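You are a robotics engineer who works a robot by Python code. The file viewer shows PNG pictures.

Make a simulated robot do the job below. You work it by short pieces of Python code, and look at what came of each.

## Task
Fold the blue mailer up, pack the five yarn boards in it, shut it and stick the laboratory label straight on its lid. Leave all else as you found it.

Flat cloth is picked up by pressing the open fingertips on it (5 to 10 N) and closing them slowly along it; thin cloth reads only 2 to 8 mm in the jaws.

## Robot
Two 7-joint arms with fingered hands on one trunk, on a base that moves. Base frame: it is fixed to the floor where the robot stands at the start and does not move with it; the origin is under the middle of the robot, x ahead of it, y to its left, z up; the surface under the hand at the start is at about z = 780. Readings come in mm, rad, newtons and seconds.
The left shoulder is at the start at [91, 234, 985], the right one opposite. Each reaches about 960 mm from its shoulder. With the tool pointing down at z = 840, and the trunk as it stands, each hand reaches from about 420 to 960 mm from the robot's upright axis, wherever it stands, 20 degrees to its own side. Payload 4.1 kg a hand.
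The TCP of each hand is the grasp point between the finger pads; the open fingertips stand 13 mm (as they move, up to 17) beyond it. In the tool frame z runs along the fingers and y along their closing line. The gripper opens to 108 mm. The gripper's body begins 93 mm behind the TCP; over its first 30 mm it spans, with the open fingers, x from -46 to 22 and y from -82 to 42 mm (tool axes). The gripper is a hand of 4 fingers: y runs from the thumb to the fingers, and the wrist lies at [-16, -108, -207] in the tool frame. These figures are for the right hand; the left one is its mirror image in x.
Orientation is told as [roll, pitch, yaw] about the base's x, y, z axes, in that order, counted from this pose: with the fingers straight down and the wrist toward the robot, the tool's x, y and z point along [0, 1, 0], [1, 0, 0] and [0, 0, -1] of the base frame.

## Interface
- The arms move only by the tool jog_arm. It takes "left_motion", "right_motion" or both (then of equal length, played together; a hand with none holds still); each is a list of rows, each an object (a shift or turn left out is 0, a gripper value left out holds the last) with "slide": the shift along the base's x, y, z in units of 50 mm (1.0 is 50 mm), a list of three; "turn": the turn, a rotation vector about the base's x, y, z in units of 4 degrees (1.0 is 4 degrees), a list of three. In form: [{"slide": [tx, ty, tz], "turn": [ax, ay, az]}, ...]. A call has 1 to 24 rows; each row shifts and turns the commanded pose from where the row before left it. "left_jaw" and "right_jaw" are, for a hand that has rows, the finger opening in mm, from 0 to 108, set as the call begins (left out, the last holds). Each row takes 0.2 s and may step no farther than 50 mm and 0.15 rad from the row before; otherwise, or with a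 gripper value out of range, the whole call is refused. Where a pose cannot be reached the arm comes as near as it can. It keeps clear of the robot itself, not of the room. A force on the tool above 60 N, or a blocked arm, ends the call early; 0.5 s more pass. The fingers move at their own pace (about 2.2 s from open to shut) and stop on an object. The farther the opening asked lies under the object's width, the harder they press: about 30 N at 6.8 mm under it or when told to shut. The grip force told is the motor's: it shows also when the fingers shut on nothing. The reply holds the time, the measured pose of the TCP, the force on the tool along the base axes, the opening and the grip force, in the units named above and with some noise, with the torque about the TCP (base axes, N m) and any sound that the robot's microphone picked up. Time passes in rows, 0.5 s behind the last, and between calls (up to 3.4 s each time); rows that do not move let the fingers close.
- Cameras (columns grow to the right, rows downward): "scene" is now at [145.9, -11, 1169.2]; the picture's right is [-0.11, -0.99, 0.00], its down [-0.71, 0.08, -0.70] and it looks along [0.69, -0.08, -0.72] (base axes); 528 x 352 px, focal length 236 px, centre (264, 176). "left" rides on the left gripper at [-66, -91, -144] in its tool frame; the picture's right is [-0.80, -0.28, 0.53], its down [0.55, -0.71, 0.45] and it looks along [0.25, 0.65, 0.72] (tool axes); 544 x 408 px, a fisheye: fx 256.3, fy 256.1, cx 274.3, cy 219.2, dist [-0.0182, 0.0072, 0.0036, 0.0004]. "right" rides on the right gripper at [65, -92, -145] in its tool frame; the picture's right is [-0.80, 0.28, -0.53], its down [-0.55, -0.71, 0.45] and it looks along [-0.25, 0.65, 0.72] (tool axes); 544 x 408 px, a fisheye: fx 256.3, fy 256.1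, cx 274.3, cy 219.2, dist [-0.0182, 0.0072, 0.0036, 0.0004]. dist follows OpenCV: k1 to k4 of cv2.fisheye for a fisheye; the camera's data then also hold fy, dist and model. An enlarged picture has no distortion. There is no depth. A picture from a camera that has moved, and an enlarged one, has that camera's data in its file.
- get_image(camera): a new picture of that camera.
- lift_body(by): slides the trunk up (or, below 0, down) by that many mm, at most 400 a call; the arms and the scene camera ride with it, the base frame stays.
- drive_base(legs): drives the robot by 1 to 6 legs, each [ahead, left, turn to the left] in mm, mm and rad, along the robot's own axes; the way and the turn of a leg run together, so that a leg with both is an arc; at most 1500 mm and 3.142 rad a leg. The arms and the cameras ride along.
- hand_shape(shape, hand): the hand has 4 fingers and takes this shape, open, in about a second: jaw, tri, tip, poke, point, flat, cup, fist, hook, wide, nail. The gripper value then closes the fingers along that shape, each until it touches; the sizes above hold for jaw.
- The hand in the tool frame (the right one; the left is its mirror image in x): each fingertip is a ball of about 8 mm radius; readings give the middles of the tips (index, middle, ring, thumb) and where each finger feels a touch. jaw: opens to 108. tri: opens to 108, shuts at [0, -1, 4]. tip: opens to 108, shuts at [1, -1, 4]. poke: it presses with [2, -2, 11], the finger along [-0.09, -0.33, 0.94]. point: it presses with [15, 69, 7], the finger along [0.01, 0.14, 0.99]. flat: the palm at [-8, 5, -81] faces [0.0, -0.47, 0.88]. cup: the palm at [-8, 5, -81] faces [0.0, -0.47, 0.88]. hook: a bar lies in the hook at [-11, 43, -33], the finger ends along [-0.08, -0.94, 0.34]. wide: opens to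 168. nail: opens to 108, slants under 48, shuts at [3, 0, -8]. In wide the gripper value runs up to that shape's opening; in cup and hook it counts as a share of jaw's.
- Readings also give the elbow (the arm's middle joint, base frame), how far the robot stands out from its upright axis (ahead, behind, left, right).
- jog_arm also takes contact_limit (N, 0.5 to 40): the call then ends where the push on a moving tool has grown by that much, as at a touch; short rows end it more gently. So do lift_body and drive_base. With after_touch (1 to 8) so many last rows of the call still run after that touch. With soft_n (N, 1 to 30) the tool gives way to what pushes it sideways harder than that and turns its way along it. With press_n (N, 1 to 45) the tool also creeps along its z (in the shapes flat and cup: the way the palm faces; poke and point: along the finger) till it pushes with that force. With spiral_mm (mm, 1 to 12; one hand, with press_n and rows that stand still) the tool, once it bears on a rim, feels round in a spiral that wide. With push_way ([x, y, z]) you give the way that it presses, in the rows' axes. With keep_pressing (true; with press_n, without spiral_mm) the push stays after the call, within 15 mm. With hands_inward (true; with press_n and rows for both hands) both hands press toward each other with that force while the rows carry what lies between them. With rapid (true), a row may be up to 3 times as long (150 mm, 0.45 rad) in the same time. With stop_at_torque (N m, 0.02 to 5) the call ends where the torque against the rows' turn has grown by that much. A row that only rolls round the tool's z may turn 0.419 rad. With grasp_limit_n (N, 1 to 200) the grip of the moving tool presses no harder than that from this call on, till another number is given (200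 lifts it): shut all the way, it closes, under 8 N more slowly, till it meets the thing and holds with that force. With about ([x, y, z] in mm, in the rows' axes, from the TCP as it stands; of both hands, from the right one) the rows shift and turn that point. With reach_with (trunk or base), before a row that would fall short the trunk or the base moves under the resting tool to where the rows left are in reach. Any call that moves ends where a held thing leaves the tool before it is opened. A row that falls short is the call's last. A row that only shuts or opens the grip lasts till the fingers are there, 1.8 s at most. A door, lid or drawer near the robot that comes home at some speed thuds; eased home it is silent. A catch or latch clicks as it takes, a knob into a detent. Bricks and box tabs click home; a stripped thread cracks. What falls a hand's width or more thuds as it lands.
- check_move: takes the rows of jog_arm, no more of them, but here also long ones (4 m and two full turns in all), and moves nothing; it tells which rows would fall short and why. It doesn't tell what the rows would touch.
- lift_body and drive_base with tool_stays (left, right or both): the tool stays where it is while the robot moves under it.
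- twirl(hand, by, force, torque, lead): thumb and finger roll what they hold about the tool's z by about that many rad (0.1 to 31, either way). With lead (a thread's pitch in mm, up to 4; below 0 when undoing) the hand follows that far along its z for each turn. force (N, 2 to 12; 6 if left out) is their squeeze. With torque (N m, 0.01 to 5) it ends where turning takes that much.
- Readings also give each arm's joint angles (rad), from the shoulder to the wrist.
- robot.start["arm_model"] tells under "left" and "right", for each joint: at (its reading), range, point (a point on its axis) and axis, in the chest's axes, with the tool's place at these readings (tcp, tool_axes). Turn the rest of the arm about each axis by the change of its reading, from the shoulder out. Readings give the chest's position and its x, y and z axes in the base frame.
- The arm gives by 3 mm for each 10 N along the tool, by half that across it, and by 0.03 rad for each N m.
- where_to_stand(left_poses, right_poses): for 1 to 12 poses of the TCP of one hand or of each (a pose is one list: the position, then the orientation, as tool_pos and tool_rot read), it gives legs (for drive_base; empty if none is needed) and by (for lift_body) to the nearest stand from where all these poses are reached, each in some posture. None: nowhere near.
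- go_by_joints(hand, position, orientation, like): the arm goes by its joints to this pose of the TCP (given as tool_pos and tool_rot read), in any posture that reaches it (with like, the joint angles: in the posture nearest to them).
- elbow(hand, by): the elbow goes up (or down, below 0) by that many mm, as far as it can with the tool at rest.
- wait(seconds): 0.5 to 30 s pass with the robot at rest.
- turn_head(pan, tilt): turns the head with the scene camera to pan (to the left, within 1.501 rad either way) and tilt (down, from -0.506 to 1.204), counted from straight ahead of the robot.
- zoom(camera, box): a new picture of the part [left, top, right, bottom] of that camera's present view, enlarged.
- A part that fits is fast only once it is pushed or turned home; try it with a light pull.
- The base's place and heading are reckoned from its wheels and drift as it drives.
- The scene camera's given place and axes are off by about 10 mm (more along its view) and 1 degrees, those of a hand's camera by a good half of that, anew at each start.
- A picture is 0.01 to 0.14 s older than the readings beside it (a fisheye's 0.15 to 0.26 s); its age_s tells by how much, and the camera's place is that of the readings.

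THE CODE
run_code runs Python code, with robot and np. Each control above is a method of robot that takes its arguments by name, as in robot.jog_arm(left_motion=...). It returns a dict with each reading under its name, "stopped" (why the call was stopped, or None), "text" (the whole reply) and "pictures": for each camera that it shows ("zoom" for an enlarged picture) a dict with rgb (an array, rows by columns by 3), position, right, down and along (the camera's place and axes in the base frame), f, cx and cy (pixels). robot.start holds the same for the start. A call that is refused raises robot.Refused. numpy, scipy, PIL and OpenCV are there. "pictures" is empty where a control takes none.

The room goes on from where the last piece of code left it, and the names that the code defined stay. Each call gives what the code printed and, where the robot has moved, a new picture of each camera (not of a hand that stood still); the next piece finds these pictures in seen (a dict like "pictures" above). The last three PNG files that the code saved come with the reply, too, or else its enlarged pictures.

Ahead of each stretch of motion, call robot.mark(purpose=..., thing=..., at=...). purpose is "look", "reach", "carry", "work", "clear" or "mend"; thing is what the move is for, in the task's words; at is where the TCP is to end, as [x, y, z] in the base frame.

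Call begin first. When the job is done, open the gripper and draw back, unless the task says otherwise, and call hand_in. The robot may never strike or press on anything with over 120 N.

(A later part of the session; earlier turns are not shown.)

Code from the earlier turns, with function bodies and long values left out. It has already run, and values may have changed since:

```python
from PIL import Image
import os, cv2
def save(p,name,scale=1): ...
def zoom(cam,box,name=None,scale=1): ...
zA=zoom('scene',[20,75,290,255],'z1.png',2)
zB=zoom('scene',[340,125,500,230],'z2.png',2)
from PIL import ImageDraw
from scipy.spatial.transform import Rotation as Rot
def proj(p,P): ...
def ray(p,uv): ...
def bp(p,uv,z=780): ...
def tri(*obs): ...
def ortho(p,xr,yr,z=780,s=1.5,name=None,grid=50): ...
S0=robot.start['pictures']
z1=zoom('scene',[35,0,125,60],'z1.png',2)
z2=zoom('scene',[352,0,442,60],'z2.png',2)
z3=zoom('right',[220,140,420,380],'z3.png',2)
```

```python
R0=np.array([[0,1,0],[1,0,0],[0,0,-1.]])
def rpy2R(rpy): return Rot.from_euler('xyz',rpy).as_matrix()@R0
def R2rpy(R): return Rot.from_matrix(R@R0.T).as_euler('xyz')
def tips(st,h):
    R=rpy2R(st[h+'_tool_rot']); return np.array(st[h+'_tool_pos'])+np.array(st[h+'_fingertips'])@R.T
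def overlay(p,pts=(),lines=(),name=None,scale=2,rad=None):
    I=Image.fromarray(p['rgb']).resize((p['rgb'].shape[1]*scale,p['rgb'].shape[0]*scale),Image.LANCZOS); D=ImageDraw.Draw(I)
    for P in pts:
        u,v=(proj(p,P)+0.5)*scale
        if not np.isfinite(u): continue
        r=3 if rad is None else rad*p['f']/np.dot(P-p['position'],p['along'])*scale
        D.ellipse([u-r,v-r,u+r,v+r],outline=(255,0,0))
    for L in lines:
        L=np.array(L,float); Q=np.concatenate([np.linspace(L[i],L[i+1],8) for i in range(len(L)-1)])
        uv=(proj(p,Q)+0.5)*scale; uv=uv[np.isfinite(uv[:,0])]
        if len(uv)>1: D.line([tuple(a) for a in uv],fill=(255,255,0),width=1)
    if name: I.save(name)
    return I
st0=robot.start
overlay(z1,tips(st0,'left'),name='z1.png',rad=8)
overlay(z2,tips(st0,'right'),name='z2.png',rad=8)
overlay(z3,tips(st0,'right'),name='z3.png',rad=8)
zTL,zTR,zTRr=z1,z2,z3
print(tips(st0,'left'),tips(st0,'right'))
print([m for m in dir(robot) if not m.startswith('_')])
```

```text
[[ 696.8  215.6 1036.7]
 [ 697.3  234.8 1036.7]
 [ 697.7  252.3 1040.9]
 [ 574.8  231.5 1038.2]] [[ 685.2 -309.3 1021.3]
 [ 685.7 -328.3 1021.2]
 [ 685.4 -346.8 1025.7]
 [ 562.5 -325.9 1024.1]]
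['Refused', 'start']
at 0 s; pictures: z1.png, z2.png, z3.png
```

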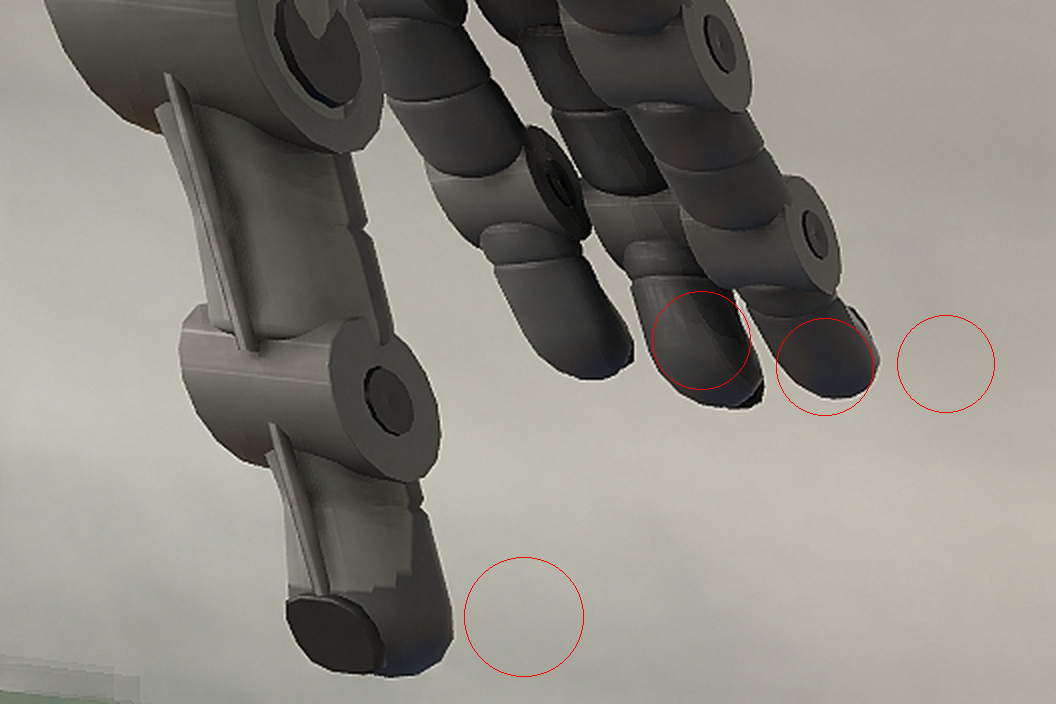

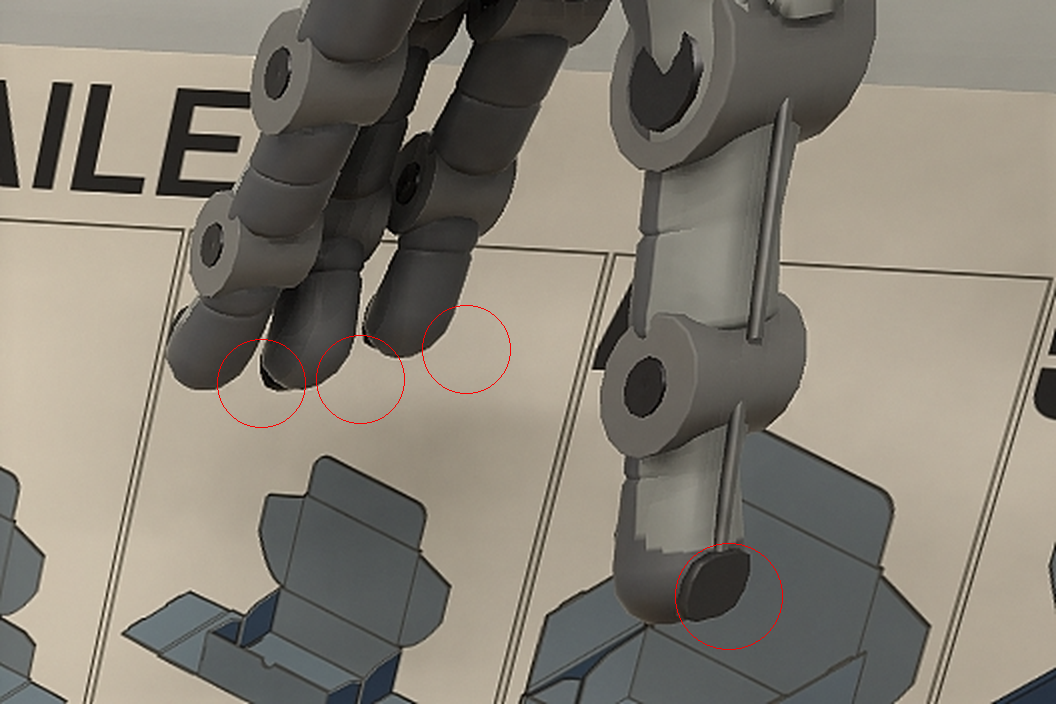

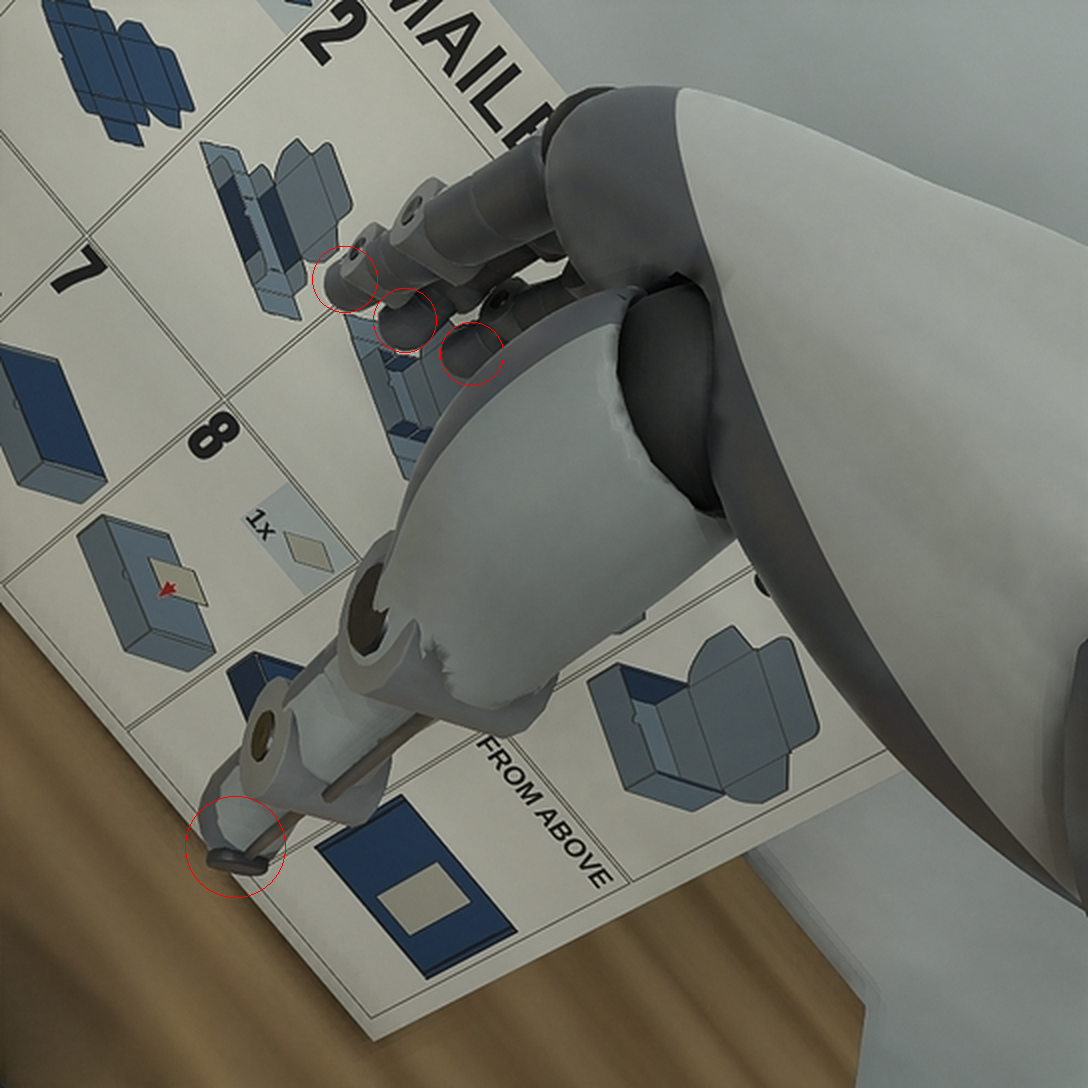

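```python
cL=zoom('left',[295,225,495,408],'z1.png',2)
cL2=zoom('left',[280,110,520,280],'z2.png',2)
cR=zoom('right',[0,30,180,320],'z3.png',2)
```

```text
at 0 s; pictures: z1.png, z2.png, z3.png
```

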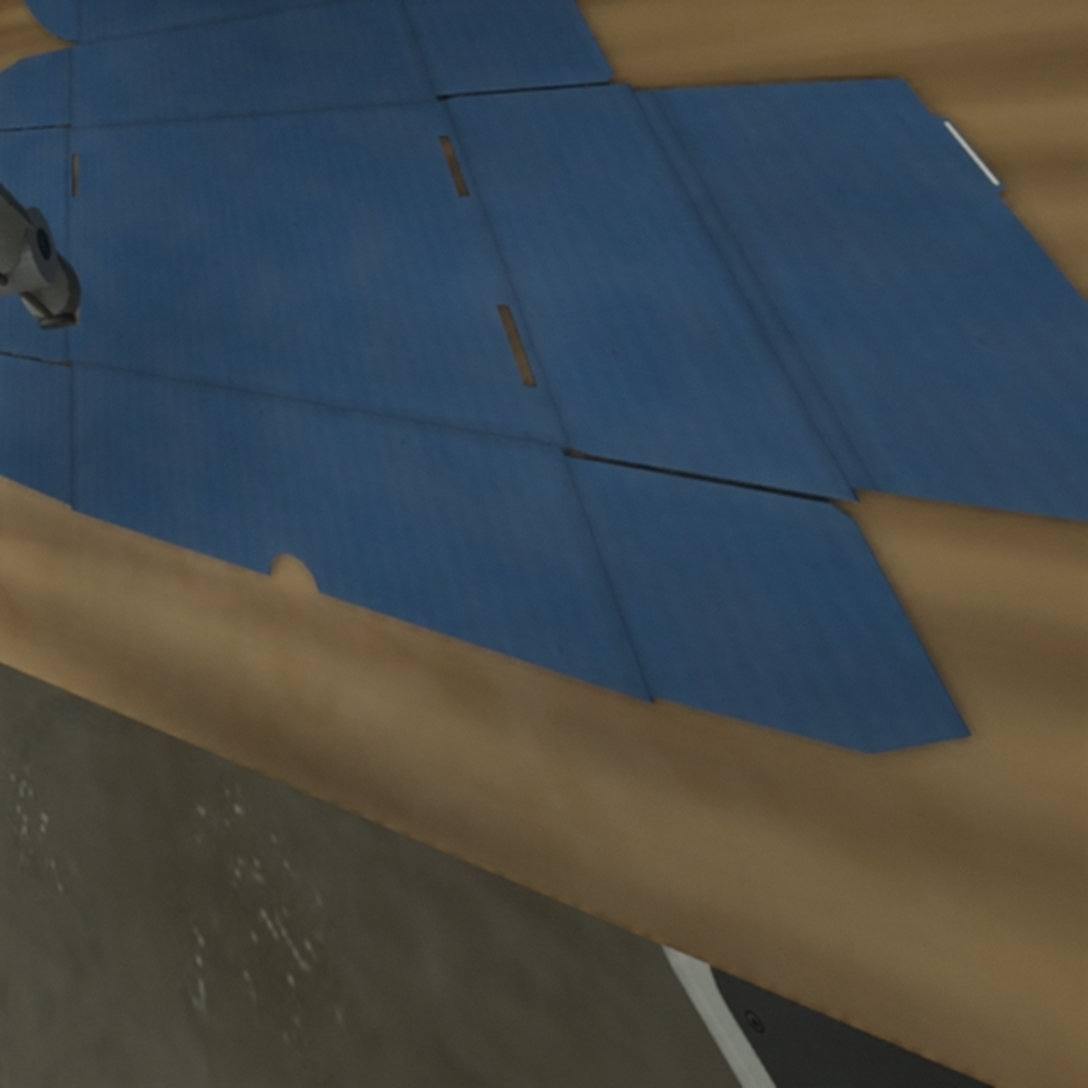

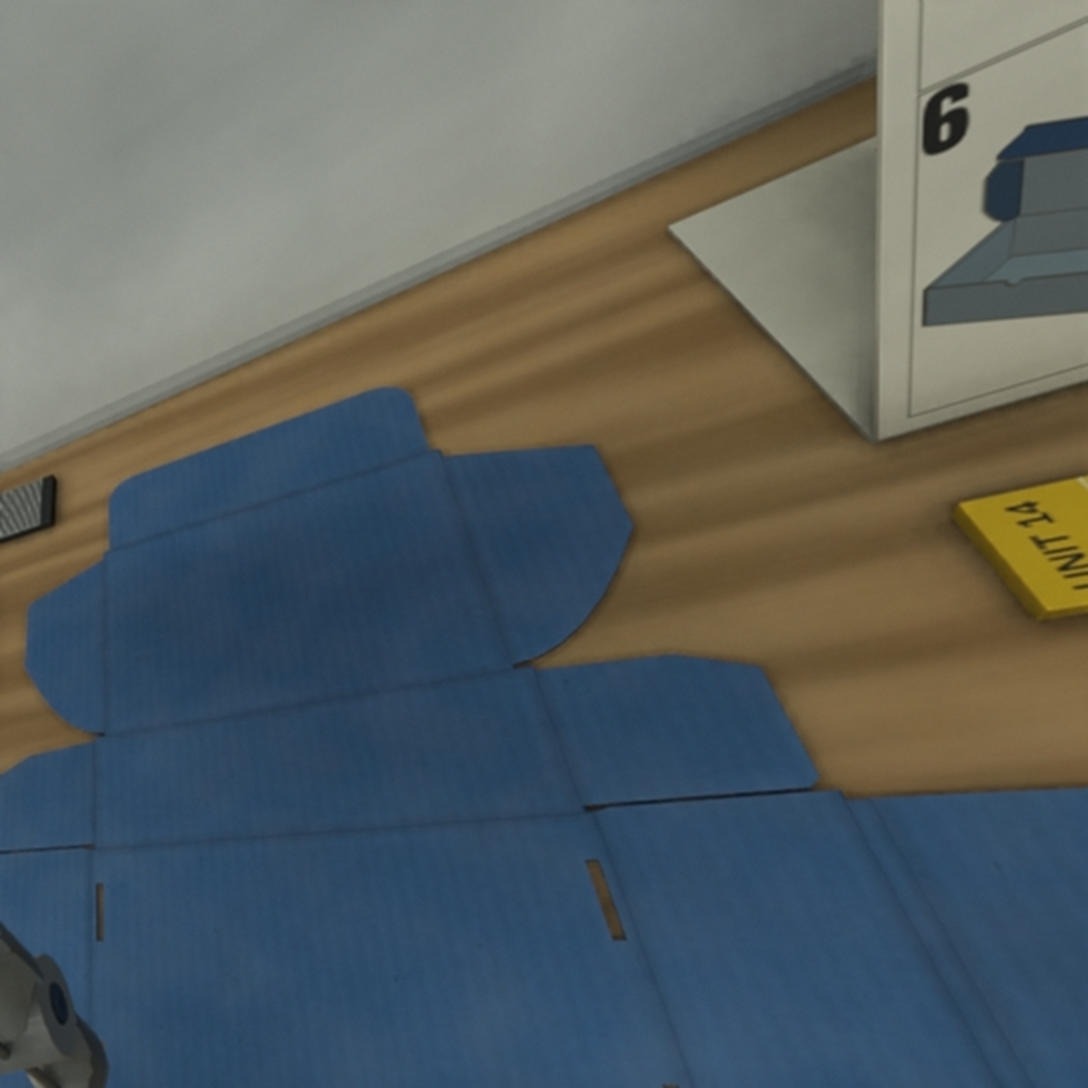

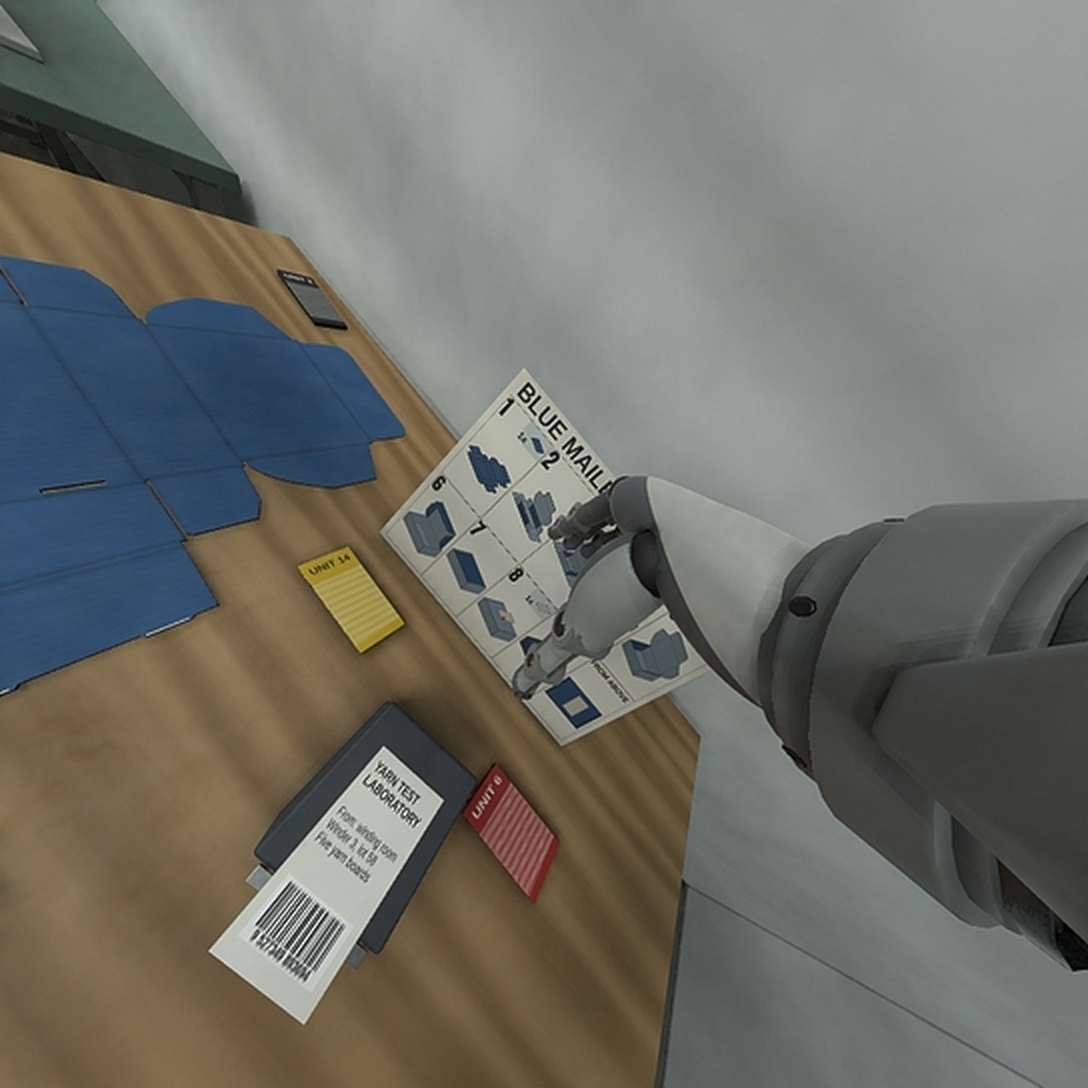

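```python
from scipy.optimize import least_squares
import copy
# base camera axes are needed to apply a mount offset to enlarged pictures
def tag(p,cam,base=None):
    p['cam']=cam; b=base if base is not None else p
    p['B']=np.stack([b['right'],b['down'],b['along']],1); return p
for c in S0: tag(S0[c],c)
for p in (zA,zB,zTL,zTR): tag(p,'scene',S0['scene'])
for p in (cL,cL2): tag(p,'left',S0['left'])
for p in (cR,zTRr): tag(p,'right',S0['right'])
CAL={c:np.zeros(6) for c in ('scene','left','right')}
def cal(p,C=None):
    C=CAL if C is None else C
    c=C[p['cam']]; B=p['B']; q=dict(p)
    Rw=B@Rot.from_rotvec(np.radians(c[3:])).as_matrix()@B.T
    q['position']=p['position']+B@c[:3]
    for k in ('right','down','along'): q[k]=Rw@p[k]
    return q
OBS=[] # (pic, uv, name or xyz, sigma px)
def ob(p,U,what,s=2,sig=1.0): OBS.append((p,np.array(U,float)/s,what,sig))
for n,l in dict(A=[(zA,(977,353)),(cL,(901,78)),(cR,(218,605))],B=[(zA,(892,554))],C=[(zA,(673,620)),(cL,(970,735))],D=[(zA,(612,628)),(cL,(873,753))],
  E=[(zA,(510,607)),(cL,(653,701))],F=[(zA,(883,262)),(cL2,(764,666)),(cR,(261,501))],G=[(zA,(928,147)),(cL2,(593,445)),(cR,(376,479))],
  H=[(zA,(904,187)),(cL2,(634,524)),(cR,(336,488))],I=[(zA,(598,489)),(cL,(565,452))],J=[(zA,(742,294)),(cL,(437,98)),(cR,(146,481))],
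  K=[(zA,(227,387)),(cL,(70,364))],L=[(zA,(420,226)),(cL,(70,125)),(cR,(26,306))],M=[(zA,(112,486)),(cL,(72,509))],N=[(zA,(527,79)),(cL2,(30,605)),(cR,(253,307))]).items():
    for p,U in l: ob(p,U,'b0_'+n)
for i,(a,b) in enumerate(zip([(230,154),(488,177),(613,464),(304,431)],[(384,745),(443,799),(305,1024),(208,950)])):
    ob(zB,a,'lab0_%d'%i); ob(cR,b,'lab0_%d'%i)
for U,P in zip([(832,350),(711,356),(584,332),(385,615)],tips(st0,'left')): ob(zTL,U,P,sig=5)
for U,P in zip([(211,345),(309,344),(410,313),(670,570)],tips(st0,'right')): ob(zTR,U,P,sig=5)
for U,P in zip([(353,283),(408,320),(470,349)],tips(st0,'right')): ob(zTRr,U,P,sig=4)
ZT=[783.,5.]
def BA(verbose=True):
    global CAL,LM
    names=sorted({o[2] for o in OBS if isinstance(o[2],str)}); idx={n:i for i,n in enumerate(names)}
    X0=[]
    for n in names:
        oo=[(cal(o[0]),o[1]) for o in OBS if isinstance(o[2],str) and o[2]==n]
        X0.append(bp(*oo[0],783) if (n[0]=='b' or len(oo)<2) else tri(*oo)[0])
    x0=np.r_[CAL['scene'],CAL['left'],CAL['right'],ZT[0],np.ravel(X0)]
    def f(x):
        C=dict(scene=x[:6],left=x[6:12],right=x[12:18]); L=x[19:].reshape(-1,3); cache={}; r=[]
        for p,uv,w,s in OBS:
            if id(p) not in cache: cache[id(p)]=cal(p,C)
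            P=L[idx[w]] if isinstance(w,str) else w
            r+=list((proj(cache[id(p)],P)-uv)/s)
        r+=list(x[:6]/[8,8,12,1,1,1])+list(x[6:12]/[4,4,5,.5,.5,.5])+list(x[12:18]/[4,4,5,.5,.5,.5])+[(x[18]-ZT[0])/ZT[1]]
        r+=[(L[idx[n]][2]-x[18])/0.3 for n in names if n[0]=='b']
        return np.array(r)
    s=least_squares(f,x0,loss='soft_l1',f_scale=2); x=s.x
    CAL=dict(scene=x[:6],left=x[6:12],right=x[12:18]); LM={n:x[19:].reshape(-1,3)[i] for n,i in idx.items()}
    sd=np.sqrt(np.diag(np.linalg.inv(s.jac.T@s.jac)))
    if verbose:
        for i,c in enumerate(CAL): print(c,np.round(CAL[c],2).tolist(),np.round(sd[6*i:6*i+6],2).tolist())
        print('z',x[18],sd[18]); rr=s.fun[:2*len(OBS)].reshape(-1,2); print('rms',rr.std(), [(OBS[i][0]['cam'],OBS[i][2],rr[i]) for i in range(len(OBS)) if np.abs(rr[i]).max()>2])
BA()
for n in LM: print(n,LM[n])
```

```text
scene [8.05, -3.44, 6.23, -0.33, 0.25, 0.51] [3.3, 1.76, 1.27, 0.2, 0.25, 0.17]
left [-4.89, -0.85, -0.89, 0.02, -0.54, 0.06] [2.58, 2.33, 2.45, 0.28, 0.32, 0.27]
right [-1.04, -1.01, -11.68, -0.36, -0.22, -0.24] [1.95, 1.68, 2.95, 0.31, 0.35, 0.23]
z 783.4047566181647 2.1724826442129697
rms 0.8666120793554053 [('right', 'b0_F', array([-0.9,  8.3]))]
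b0_A [551.8 -82.2 783.4]
b0_B [413.8 -20.1 783.4]
b0_C [390.4  84.6 783.4]
b0_D [389.4 111.7 783.4]
b0_E [406.5 161.4 783.4]
b0_F [645.8 -33.1 783.5]
b0_G [786.4 -77.1 783.4]
b0_H [733.8 -53.9 783.4]
b0_I [473.8 130.2 783.4]
b0_J [625.5  61.1 783.4]
b0_K [577.  355.1 783.4]
b0_L [728.2 286.6 783.4]
b0_M [508.3 385.2 783.4]
b0_N [938.7 253.6 783.4]
lab0_0 [ 501.4 -293.   855.5]
lab0_1 [ 480.9 -366.6  855.4]
lab0_2 [ 371.3 -336.7  853.6]
lab0_3 [ 391.5 -262.5  854.2]
at 0 s; pictures: none, as the robot has not moved
```

```python
OBS[:]=[o for o in OBS if not (o[0] is cR and isinstance(o[2],str) and o[2]=='b0_F')]
BA()
AM=robot.start['arm_model']
def FK(h,q,full=False):
    m=AM[h]; R=np.eye(3); t=np.zeros(3); ax=[];pt=[]
    for i in range(7):
        a=np.array(m['axis'][i]); p=np.array(m['point'][i])
        ax.append(R@a); pt.append(R@p+t)
        Ri=Rot.from_rotvec(a*(q[i]-m['at'][i])).as_matrix()
        t=R@(p-Ri@p)+t; R=R@Ri
    P=R@np.array(m['tcp'])+t; Rt=R@np.array(m['tool_axes']).T
    return (P,Rt,np.array(ax),np.array(pt)) if full else (P,Rt)
def IK(h,P,R,q0,it=60):
    rg=np.array(AM[h]['range']); q=np.array(q0,float); mid=rg.mean(1); half=(rg[:,1]-rg[:,0])/2
    for k in range(it):
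        p,Rt,ax,pt=FK(h,q,True)
        e=np.r_[(P-p)/200,Rot.from_matrix(R@Rt.T).as_rotvec()]
        J=np.r_[np.cross(ax,p-pt).T/200,ax.T]
        Jp=J.T@np.linalg.inv(J@J.T+1e-3*np.eye(6))
        g=-((q-mid)/half)**5*0.1
        dq=Jp@e+(np.eye(7)-Jp@J)@g*(k<it-10)
        dq*=min(1,0.3/max(np.abs(dq).max(),1e-9)); q=np.clip(q+dq,rg[:,0]+0.02,rg[:,1]-0.02)
    p,Rt=FK(h,q)
    return q,np.linalg.norm(P-p),np.degrees(Rot.from_matrix(R@Rt.T).magnitude())
def Rz(d): return Rot.from_euler('z',d,degrees=True).as_matrix()
def Ry(d): return Rot.from_euler('y',d,degrees=True).as_matrix()
def Rx(d): return Rot.from_euler('x',d,degrees=True).as_matrix()
def ori(yaw=0,tilt=0,roll=0):
    # tilt>0: wrist goes down/back, fingers point ahead (toward +y tool side); yaw about z
    return Rz(yaw)@Ry(-tilt)@Rx(roll)@R0
c0=(LM['b0_I']+LM['b0_J']+LM['b0_K']+LM['b0_L'])/4
d=LM['b0_J']+LM['b0_L']-LM['b0_I']-LM['b0_K']; e=LM['b0_K']+LM['b0_L']-LM['b0_I']-LM['b0_J']
print(c0,np.degrees(np.arctan2(d[1],d[0])),np.degrees(np.arctan2(e[1],e[0]))-90)
yaw0=-24.5
for n in LM: print(n,Rz(-yaw0)@(LM[n]-[c0[0],c0[1],780]))
tests=[('right','lid scoop',(315,-145,5),ori(0,-10)),('right','lid up',(86,-145,235),ori(0,0)),('right','lid over',(-50,-145,190),ori(0,-10)),
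('right','front scoop',(-150,-50,10),ori(0,15)),('right','front scoop45',(-150,-50,10),ori(0,45)),('right','front over',(-20,-50,80),ori(0,30)),
('right','side scoop',(0,-280,10),ori(90,15)),('right','side up',(0,-90,160),ori(90,30)),('right','side pinch',(0,-120,35),ori(90,0)),
('left','hold',(-30,60,10),ori(-45,40)),('left','hold2',(0,80,10),ori(-90,30)),('left','tuck',(86,40,290),ori(0,0))]
for D0 in (520,580):
  for lift in (0,120,240):
    out=[]
    for h,n,P,R in tests:
        q,ep,er=IK(h,np.array(P)+[D0-4,0,780-969-lift],R,AM[h]['at'])
        rg=np.array(AM[h]['range']); mg=np.minimum(q-rg[:,0],rg[:,1]-q)
        out.append('%s:%.0f/%.0f m%.2f(j%d)'%(n,ep,er,mg.min(),mg.argmin()+1))
    print(D0,lift,' | '.join(out))
```

```text
scene [7.68, -3.33, 6.19, -0.32, 0.27, 0.53] [3.29, 1.76, 1.27, 0.2, 0.25, 0.17]
left [-4.28, -0.49, -1.45, 0.05, -0.55, 0.11] [2.55, 2.32, 2.43, 0.28, 0.32, 0.27]
right [-1.04, -1.34, -12.17, -0.38, -0.22, -0.22] [1.96, 1.69, 2.96, 0.31, 0.35, 0.23]
z 784.0328843014239 2.1743168641901662
rms 0.29315661074132643 []
[600.5 207.9 784. ] -24.449382052409455 -24.623521044831463
b0_A [  75.3 -284.4    4. ]
b0_B [ -75.8 -285.     4. ]
b0_C [-140.5 -199.6    4. ]
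b0_D [-152.6 -175.3    4. ]
b0_E [-157.5 -123.1    4. ]
b0_F [ 139.8 -201.1    4.1]
b0_G [ 286.3 -182.8    4. ]
b0_H [ 228.9 -183.5    4. ]
b0_I [ -83.5 -123.6    4. ]
b0_J [  83.  -123.7    4. ]
b0_K [-82.7 123.5   4.1]
b0_L [ 83.2 123.8   4.1]
b0_M [-157.6  122.4    4. ]
b0_N [288.2 180.8   4. ]
lab0_0 [ 117.2 -496.9   75.6]
lab0_1 [ 129.  -572.3   75.5]
lab0_2 [  16.8 -590.4   73.7]
lab0_3 [   4.5 -514.6   74.3]
520 0 lid scoop:0/0 m0.26(j7) | lid up:0/0 m0.56(j6) | lid over:0/0 m0.47(j4) | front scoop:33/5 m0.02(j4) | front scoop45:5/1 m0.02(j2) | front over:0/0 m0.09(j4) | side scoop:50/69 m0.02(j7) | side up:30/42 m0.02(j7) | side pinch:32/45 m0.02(j7) | hold:22/2 m0.02(j4) | hold2:0/0 m0.37(j4) | tuck:0/0 m0.48(j6)
520 120 lid scoop:0/0 m0.26(j7) | lid up:0/0 m0.65(j6) | lid over:0/0 m0.32(j4) | front scoop:0/0 m0.05(j4) | front scoop45:32/9 m0.02(j2) | front over:0/0 m0.14(j4) | side scoop:61/85 m0.02(j7) | side up:40/56 m0.02(j7) | side pinch:39/54 m0.02(j7) | hold:0/0 m0.20(j4) | hold2:0/0 m0.48(j4) | tuck:0/0 m0.42(j4)
520 240 lid scoop:0/0 m0.03(j7) | lid up:0/0 m0.59(j4) | lid over:0/0 m0.28(j4) | front scoop:0/0 m0.25(j6) | front scoop45:43/12 m0.02(j2) | front over:0/0 m0.23(j5) | side scoop:74/102 m0.02(j7) | side up:52/72 m0.02(j7) | side pinch:47/65 m0.02(j7) | hold:0/0 m0.51(j4) | hold2:0/0 m0.70(j4) | tuck:0/0 m0.35(j4)
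580 0 lid scoop:57/15 m0.02(j5) | lid up:0/0 m0.60(j6) | lid over:0/0 m0.50(j6) | front scoop:0/0 m0.04(j4) | front scoop45:0/0 m0.05(j4) | front over:0/0 m0.22(j4) | side scoop:56/77 m0.02(j7) | side up:37/51 m0.02(j7) | side pinch:39/54 m0.02(j7) | hold:0/0 m0.11(j4) | hold2:0/0 m0.59(j4) | tuck:0/0 m0.49(j6)
580 120 lid scoop:73/19 m0.02(j5) | lid up:0/0 m0.71(j6) | lid over:0/0 m0.51(j4) | front scoop:0/0 m0.12(j4) | front scoop45:0/0 m0.02(j2) | front over:0/0 m0.19(j5) | side scoop:67/92 m0.02(j7) | side up:46/63 m0.02(j7) | side pinch:45/62 m0.02(j7) | hold:0/0 m0.32(j4) | hold2:0/0 m0.70(j4) | tuck:0/0 m0.53(j6)
580 240 lid scoop:127/33 m0.02(j5) | lid up:0/0 m0.80(j4) | lid over:0/0 m0.47(j4) | front scoop:0/0 m0.19(j5) | front scoop45:12/4 m0.02(j2) | front over:0/0 m0.11(j5) | side scoop:82/113 m0.02(j7) | side up:57/79 m0.02(j7) | side pinch:53/74 m0.02(j7) | hold:0/0 m0.62(j4) | hold2:0/0 m0.92(j6) | tuck:0/0 m0.52(j6)
at 0 s; pictures: none, as the robot has not moved
```

```python
def zoom(cam,box,name=None,scale=1):
    base=robot.get_image(camera=cam)['pictures'][cam] if cam!='scene' else None
    z=robot.zoom(camera=cam,box=box)['pictures']['zoom']; tag(z,cam,base)
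    if name: save(z,name,scale)
    return z
za=zoom('left',[60,250,330,408],'z1.png',2)
zb=zoom('scene',[0,176,264,352],'z2.png',2)
for uv in [(122,303),(108,306),(100,290),(10,235)]: print(bp(cal(S0['scene']),uv,0),bp(cal(S0['scene']),uv,60))
for uv in [(0,227),(130,266),(260,308),(380,345)]: print('edge',bp(cal(S0['scene']),uv,780))
```

```text
[556.6 580.7   0. ] [535.8 549.9  60. ]
[551.6 639.6   0. ] [531.1 605.7  60. ]
[627.8 699.4   0. ] [603.3 662.4  60. ]
[ 994.6 1297.6    0. ] [ 951.3 1229.9   60. ]
edge [452.  446.7 780. ]
edge [343.2 182.7 780. ]
edge [253.4 -25.  780. ]
edge [ 188.6 -180.   780. ]
at 0 s; pictures: z1.png, z2.png
```

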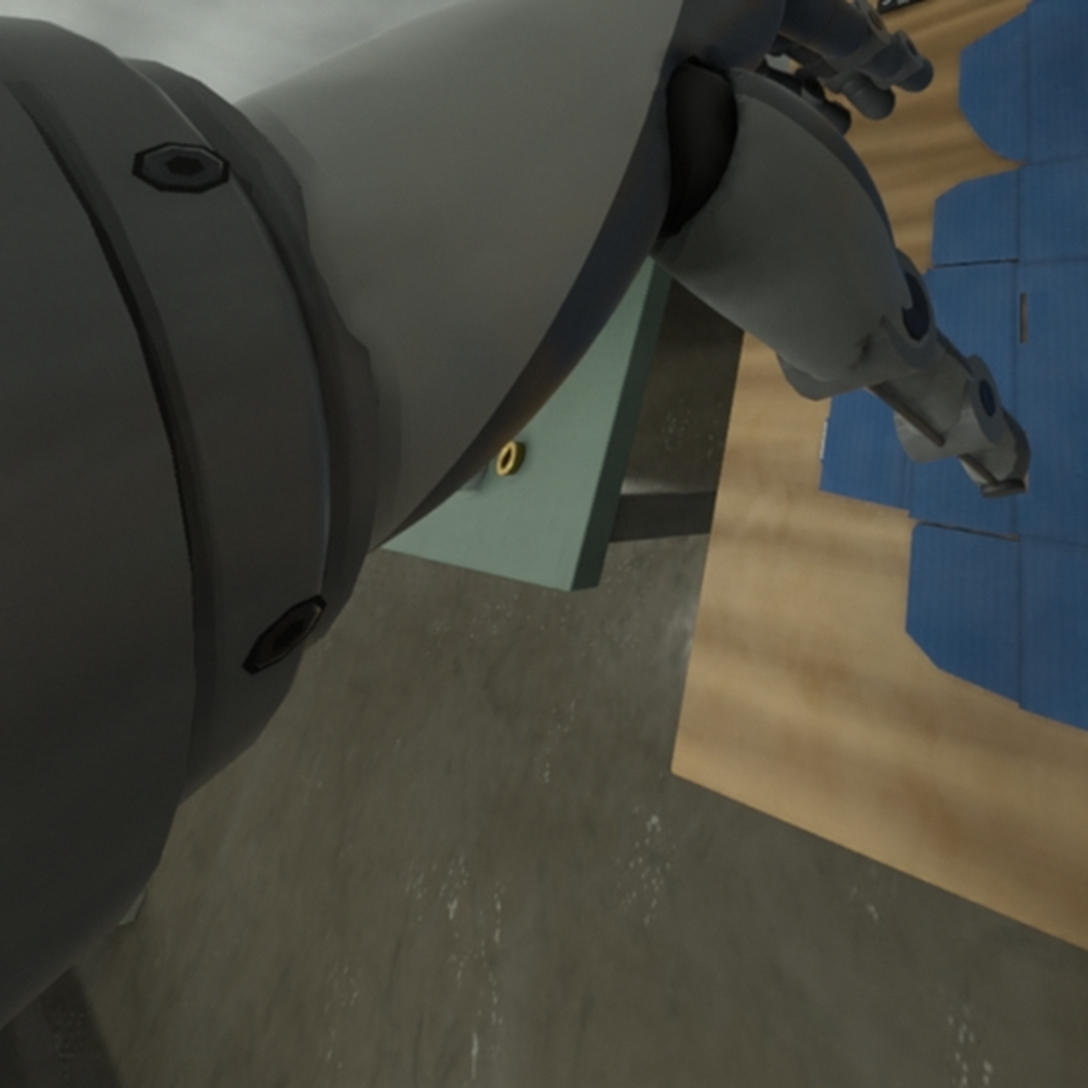

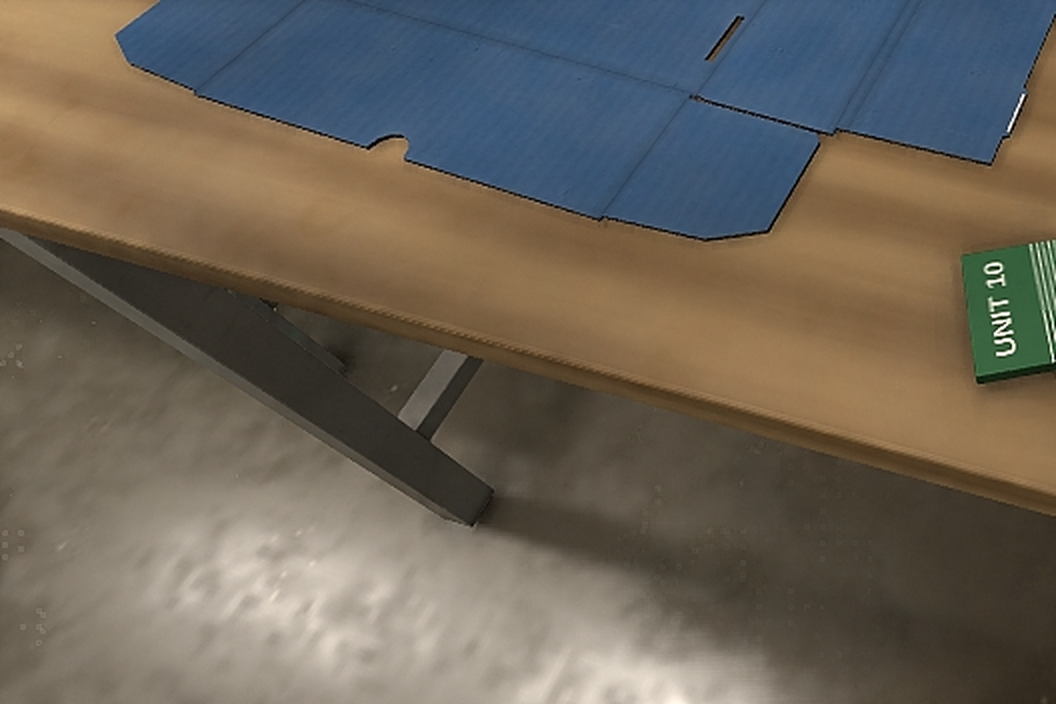

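```python
ST=dict(robot.start)
KEYS=['tool_pos','tool_rot','ft_force','ft_torque','width','grasp_force']
def upd(r,show=True,hands=('left','right')):
    global ST
    ST.update({k:v for k,v in r.items() if k!='pictures'})
    if show: print(r['text'])
    return r
robot.mark(purpose='reach',thing='blue mailer',at=[540,-110,1025])
r=upd(robot.drive_base(legs=[[4,452,-0.4276]]),False)
r=upd(robot.lift_body(by=130,tool_stays='both'))
```

```text
clock: 5.8
left_tool_pos: [771.3, 384.3, 1040.6]
left_tool_rot: [0.001, 0.0, -0.423]
left_ft_force: [0.0, -0.3, 0.1]
left_ft_torque: [0.03, -0.01, 0.0]
left_width: 107.5
left_grasp_force: 0.0
left_shape: jaw
left_fingertips: [[-9.1, 61.3, 3.9], [10.1, 61.8, 3.9], [27.6, 62.2, -0.3], [7.0, -60.7, 2.4]]
left_joint angles: [1.093, 0.986, -0.581, 2.136, 1.038, -1.798, 1.098]
left_elbow: [642.3, 734.2, 1061.7]
right_tool_pos: [537.4, -105.5, 1026.2]
right_tool_rot: [-0.001, 0.001, -0.421]
right_ft_force: [0.1, 0.9, 0.4]
right_ft_torque: [-0.01, 0.02, 0.05]
right_width: 107.8
right_grasp_force: 0.2
right_shape: jaw
right_fingertips: [[9.4, 61.6, 4.1], [-9.6, 62.1, 4.2], [-28.1, 61.8, -0.2], [-7.0, -61.1, 1.7]]
right_joint angles: [1.114, 1.339, -0.644, 1.78, -1.854, 1.431, -2.478]
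right_elbow: [132.0, -191.4, 1137.8]
trunk travel left (down, up): [-605.0, 335.0]
robot x, y, heading: [98.6, 437.1, -0.414]
stands out: [717.0, 289.0, 569.0, 640.0]
chest position: [104.2, 437.3, 1096.8]
chest axes: [[0.9118, -0.4106, -0.0041], [0.4106, 0.9118, 0.0005], [0.0035, -0.0021, 1.0]]
head pan, tilt: [-0.115, 0.794]
at 6 s; pictures: scene, right, left
```

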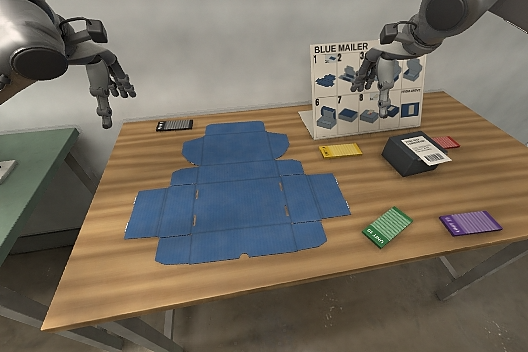

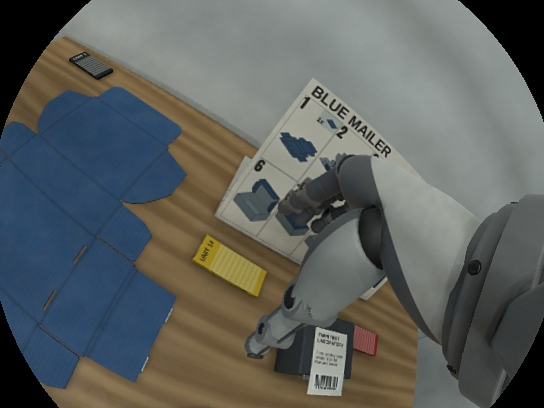

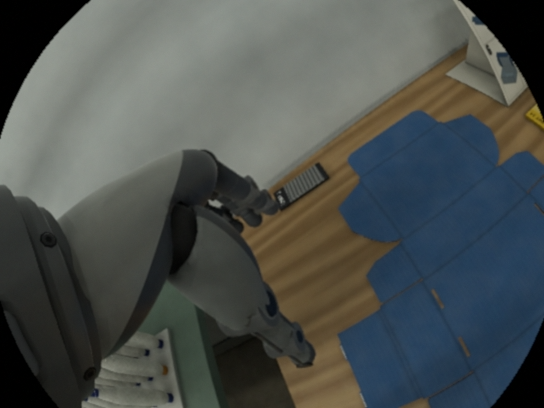

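```python
S1={c:tag(seen[c],c) for c in seen}
st1=dict(ST)
s1=zoom('scene',[115,110,365,277],'z1.png',2)
r1=zoom('right',[0,170,200,400],'z2.png',2)
l1=zoom('left',[330,100,544,408],'z3.png',2)
```

```text
at 6 s; pictures: z1.png, z2.png, z3.png
```

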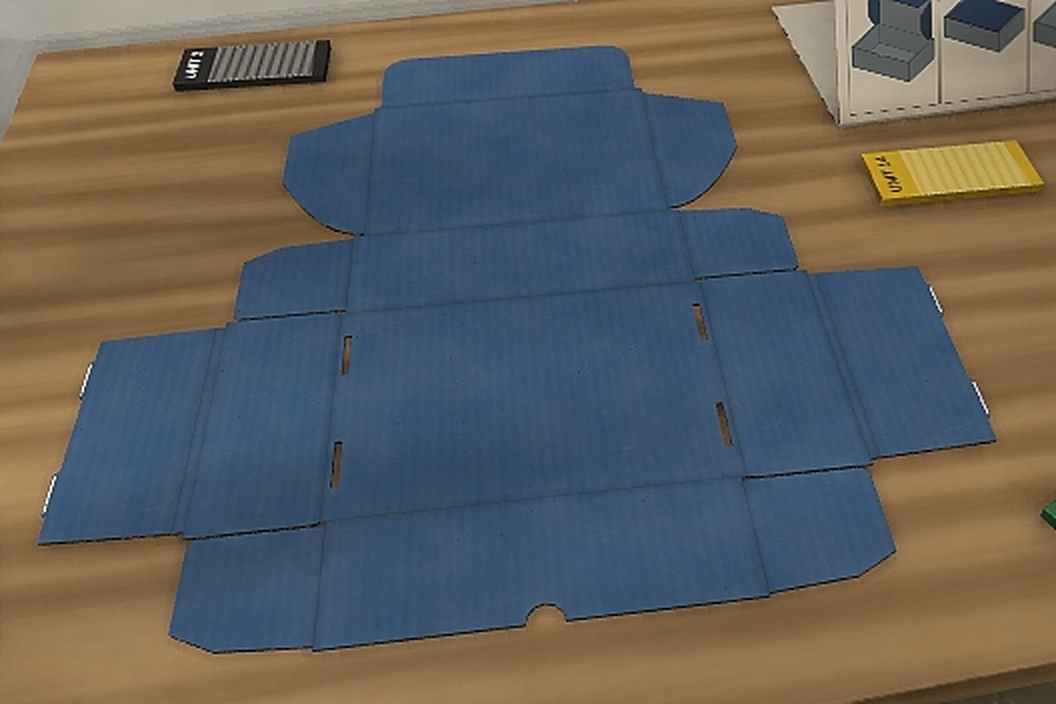

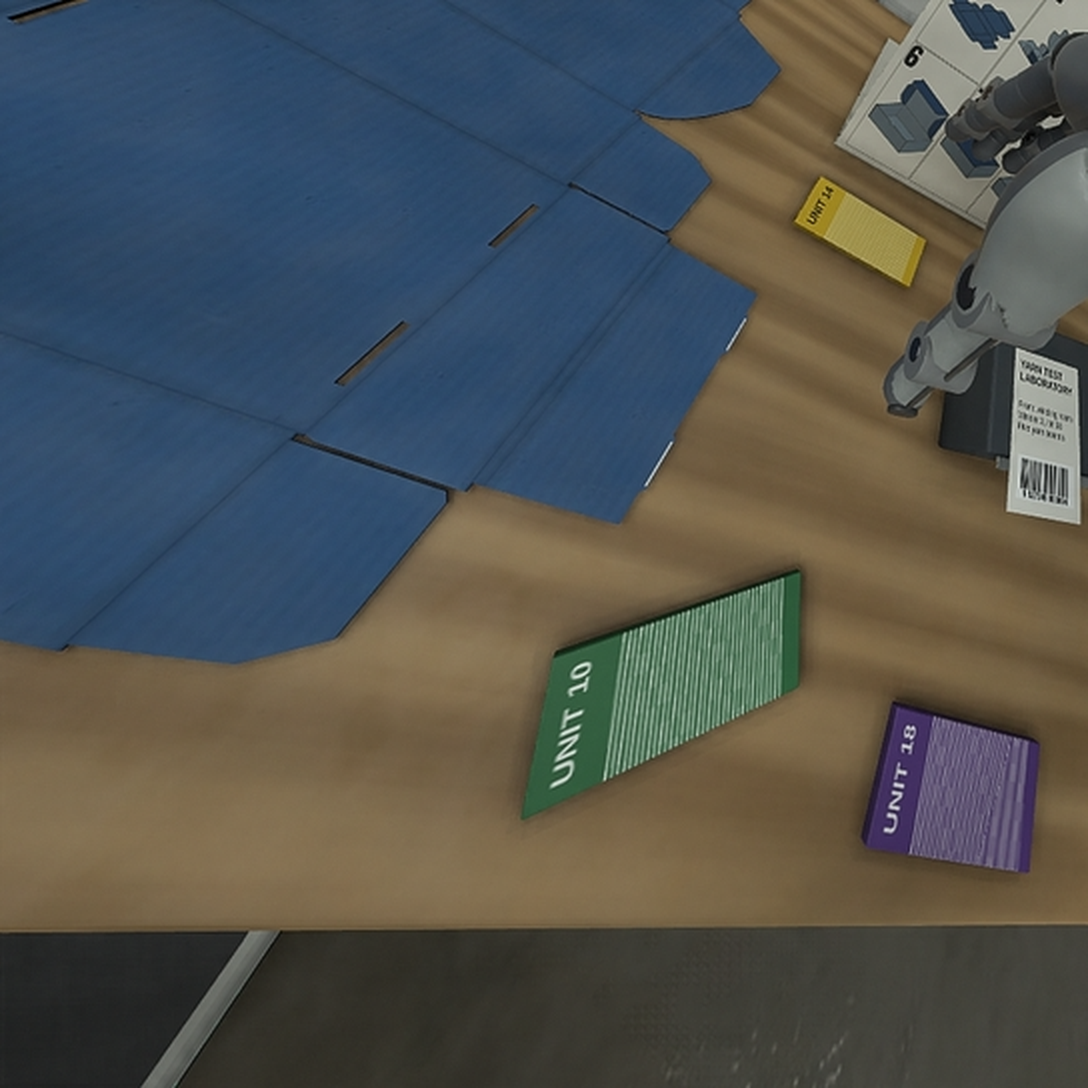

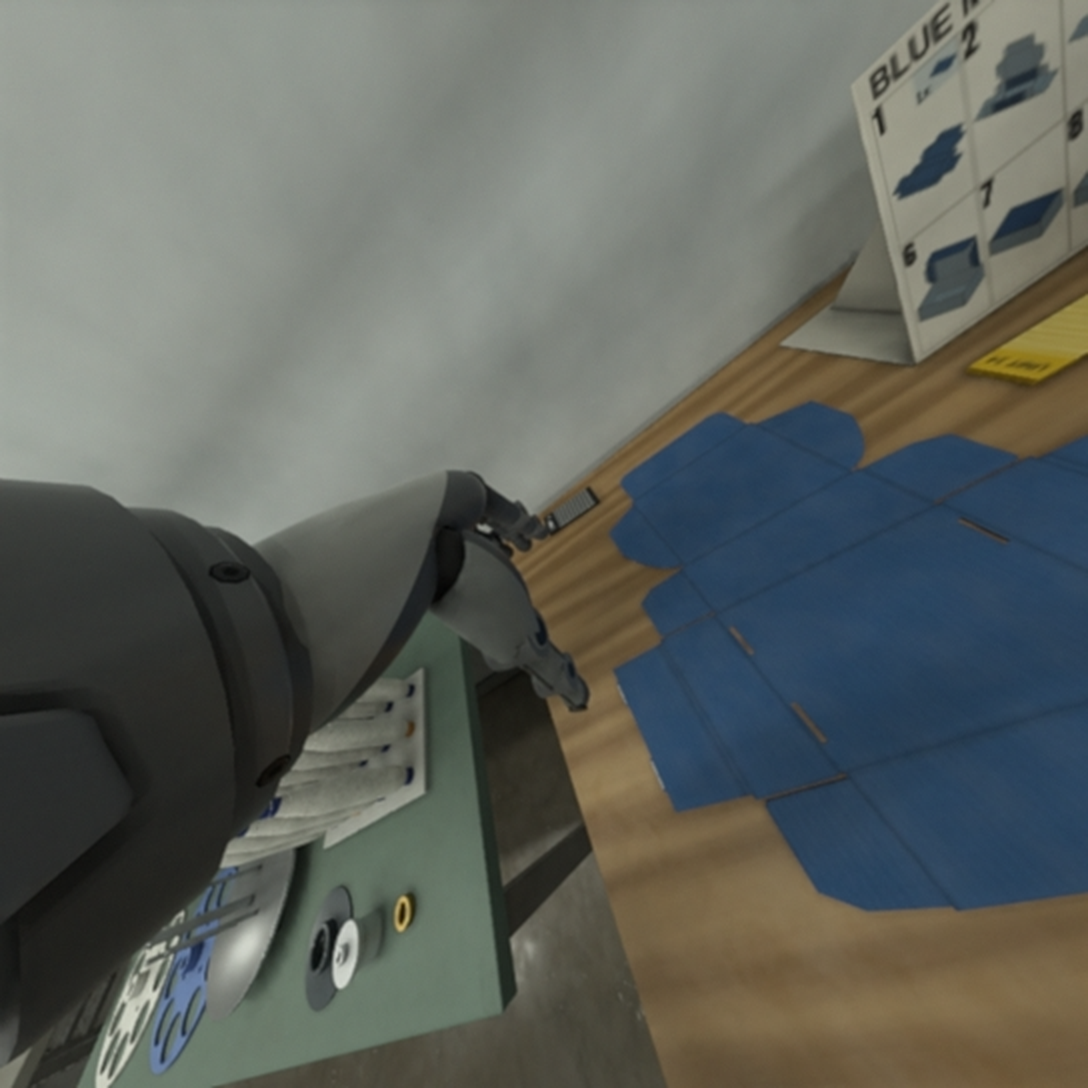

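```python
for n,l in dict(A=[(s1,(918,266)),(r1,(756,292))],B=[(s1,(996,440)),(r1,(619,522))],C=[(s1,(895,550)),(r1,(338,637))],D=[(s1,(861,574)),(r1,(236,663))],
  E=[(s1,(769,595)),(r1,(66,649))],F=[(s1,(782,215)),(r1,(710,181))],G=[(s1,(723,102)),(r1,(780,68)),(l1,(812,401))],
  H=[(s1,(737,146)),(r1,(751,104))],I=[(s1,(743,477)),(r1,(294,436))],J=[(s1,(696,279)),(r1,(570,184)),(l1,(937,501))],
  K=[(s1,(322,522)),(l1,(845,775))],L=[(s1,(346,311)),(l1,(716,612))],M=[(s1,(313,649)),(l1,(956,910))],N=[(s1,(289,135)),(l1,(610,534))],
  O=[(s1,(39,543)),(l1,(677,811))],P=[(s1,(102,341)),(l1,(614,669))],Q=[(s1,(169,635)),(l1,(818,891))]).items():
    for p,U in l: ob(p,U,'b1_'+n)
BA()
c0=(LM['b1_I']+LM['b1_J']+LM['b1_K']+LM['b1_L'])/4
d=LM['b1_J']+LM['b1_L']-LM['b1_I']-LM['b1_K']; e=LM['b1_A']+LM['b1_B']-LM['b1_O']-LM['b1_P']
print(c0,np.degrees(np.arctan2(d[1],d[0])),np.degrees(np.arctan2(-e[1],-e[0]))-90)
BOX=dict(o=np.array([c0[0],c0[1],780.]),yaw=np.degrees(np.arctan2(-e[1],-e[0]))-90)
def W(P): return np.asarray(P,float)@Rz(BOX['yaw']).T+BOX['o']
def Bx(P): return (np.asarray(P,float)-BOX['o'])@Rz(BOX['yaw'])
for n in LM:
    if n.startswith('b1'): print(n,Bx(LM[n]))
def orthoB(p,xr,yr,z=3,s=2,name=None,grid=20):
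    p=cal(p)
    xs=np.arange(xr[1],xr[0],-1/s)-0.5/s; ys=np.arange(yr[1],yr[0],-1/s)-0.5/s
    X,Y=np.meshgrid(xs,ys,indexing='ij'); P=W(np.stack([X,Y,np.full_like(X,z)],-1))
    uv=(np.nan_to_num(proj(p,P),nan=-10)-0.5).astype(np.float32)
    I=Image.fromarray(cv2.remap(p['rgb'],uv[...,0],uv[...,1],cv2.INTER_CUBIC)); D=ImageDraw.Draw(I,'RGBA')
    if grid:
        for x in range(int(np.ceil(xr[0]/grid)*grid),int(xr[1]),grid):
            r=(xr[1]-x)*s; D.line([(0,r),(I.width,r)],fill=(255,255,255,40)); D.text((2,r),str(x),fill=(255,255,0,255))
        for y in range(int(np.ceil(yr[0]/grid)*grid),int(yr[1]),grid):
            c=(yr[1]-y)*s; D.line([(c,0),(c,I.height)],fill=(255,255,255,40)); D.text((c+2,2),str(y),fill=(255,255,0,255))
    if name: I.save(name)
    return np.array(I)
orthoB(s1,(-200,420),(-320,320),z=c0[2]-780,s=1.8,name='z1.png',grid=50)
s2=zoom('scene',[250,160,360,260])
orthoB(s2,(-170,170),(-300,-80),z=c0[2]-780,s=3.5,name='z2.png',grid=20);
```

```text
scene [8.18, -2.43, 7.05, -0.19, 0.2, 0.54] [3.14, 1.52, 1.09, 0.16, 0.23, 0.16]
left [-4.0, -1.38, -2.42, -0.06, -0.72, 0.15] [2.33, 2.2, 2.29, 0.27, 0.31, 0.26]
right [-0.39, -0.69, -11.77, -0.35, -0.24, -0.13] [1.8, 1.52, 2.45, 0.26, 0.32, 0.21]
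z 784.2818028877653 2.017642227733173
rms 0.48076594898831027 []
[602.8 210.8 784.3] -24.742980970270764 -24.342971658150375
b1_A [  75.8 -282.5    4.3]
b1_B [ -75.2 -282.9    4.3]
b1_C [-139.9 -199.2    4.2]
b1_D [-152.8 -174.4    4.3]
b1_E [-157.9 -123.1    4.2]
b1_F [ 139.7 -198.1    4.3]
b1_G [ 287.2 -180.8    4.3]
b1_H [ 228.1 -181.3    4.3]
b1_I [ -83.8 -122.4    4.3]
b1_J [  82.9 -123.2    4.3]
b1_K [-82.4 123.6   4.3]
b1_L [ 83.3 122.    4.3]
b1_M [-157.1  122.     4.2]
b1_N [288.3 183.4   4.3]
b1_O [-75.4 282.9   4.3]
b1_P [ 76.  283.6   4.3]
b1_Q [-140.   198.6    4.2]
at 6 s; pictures: z1.png, z2.png
```

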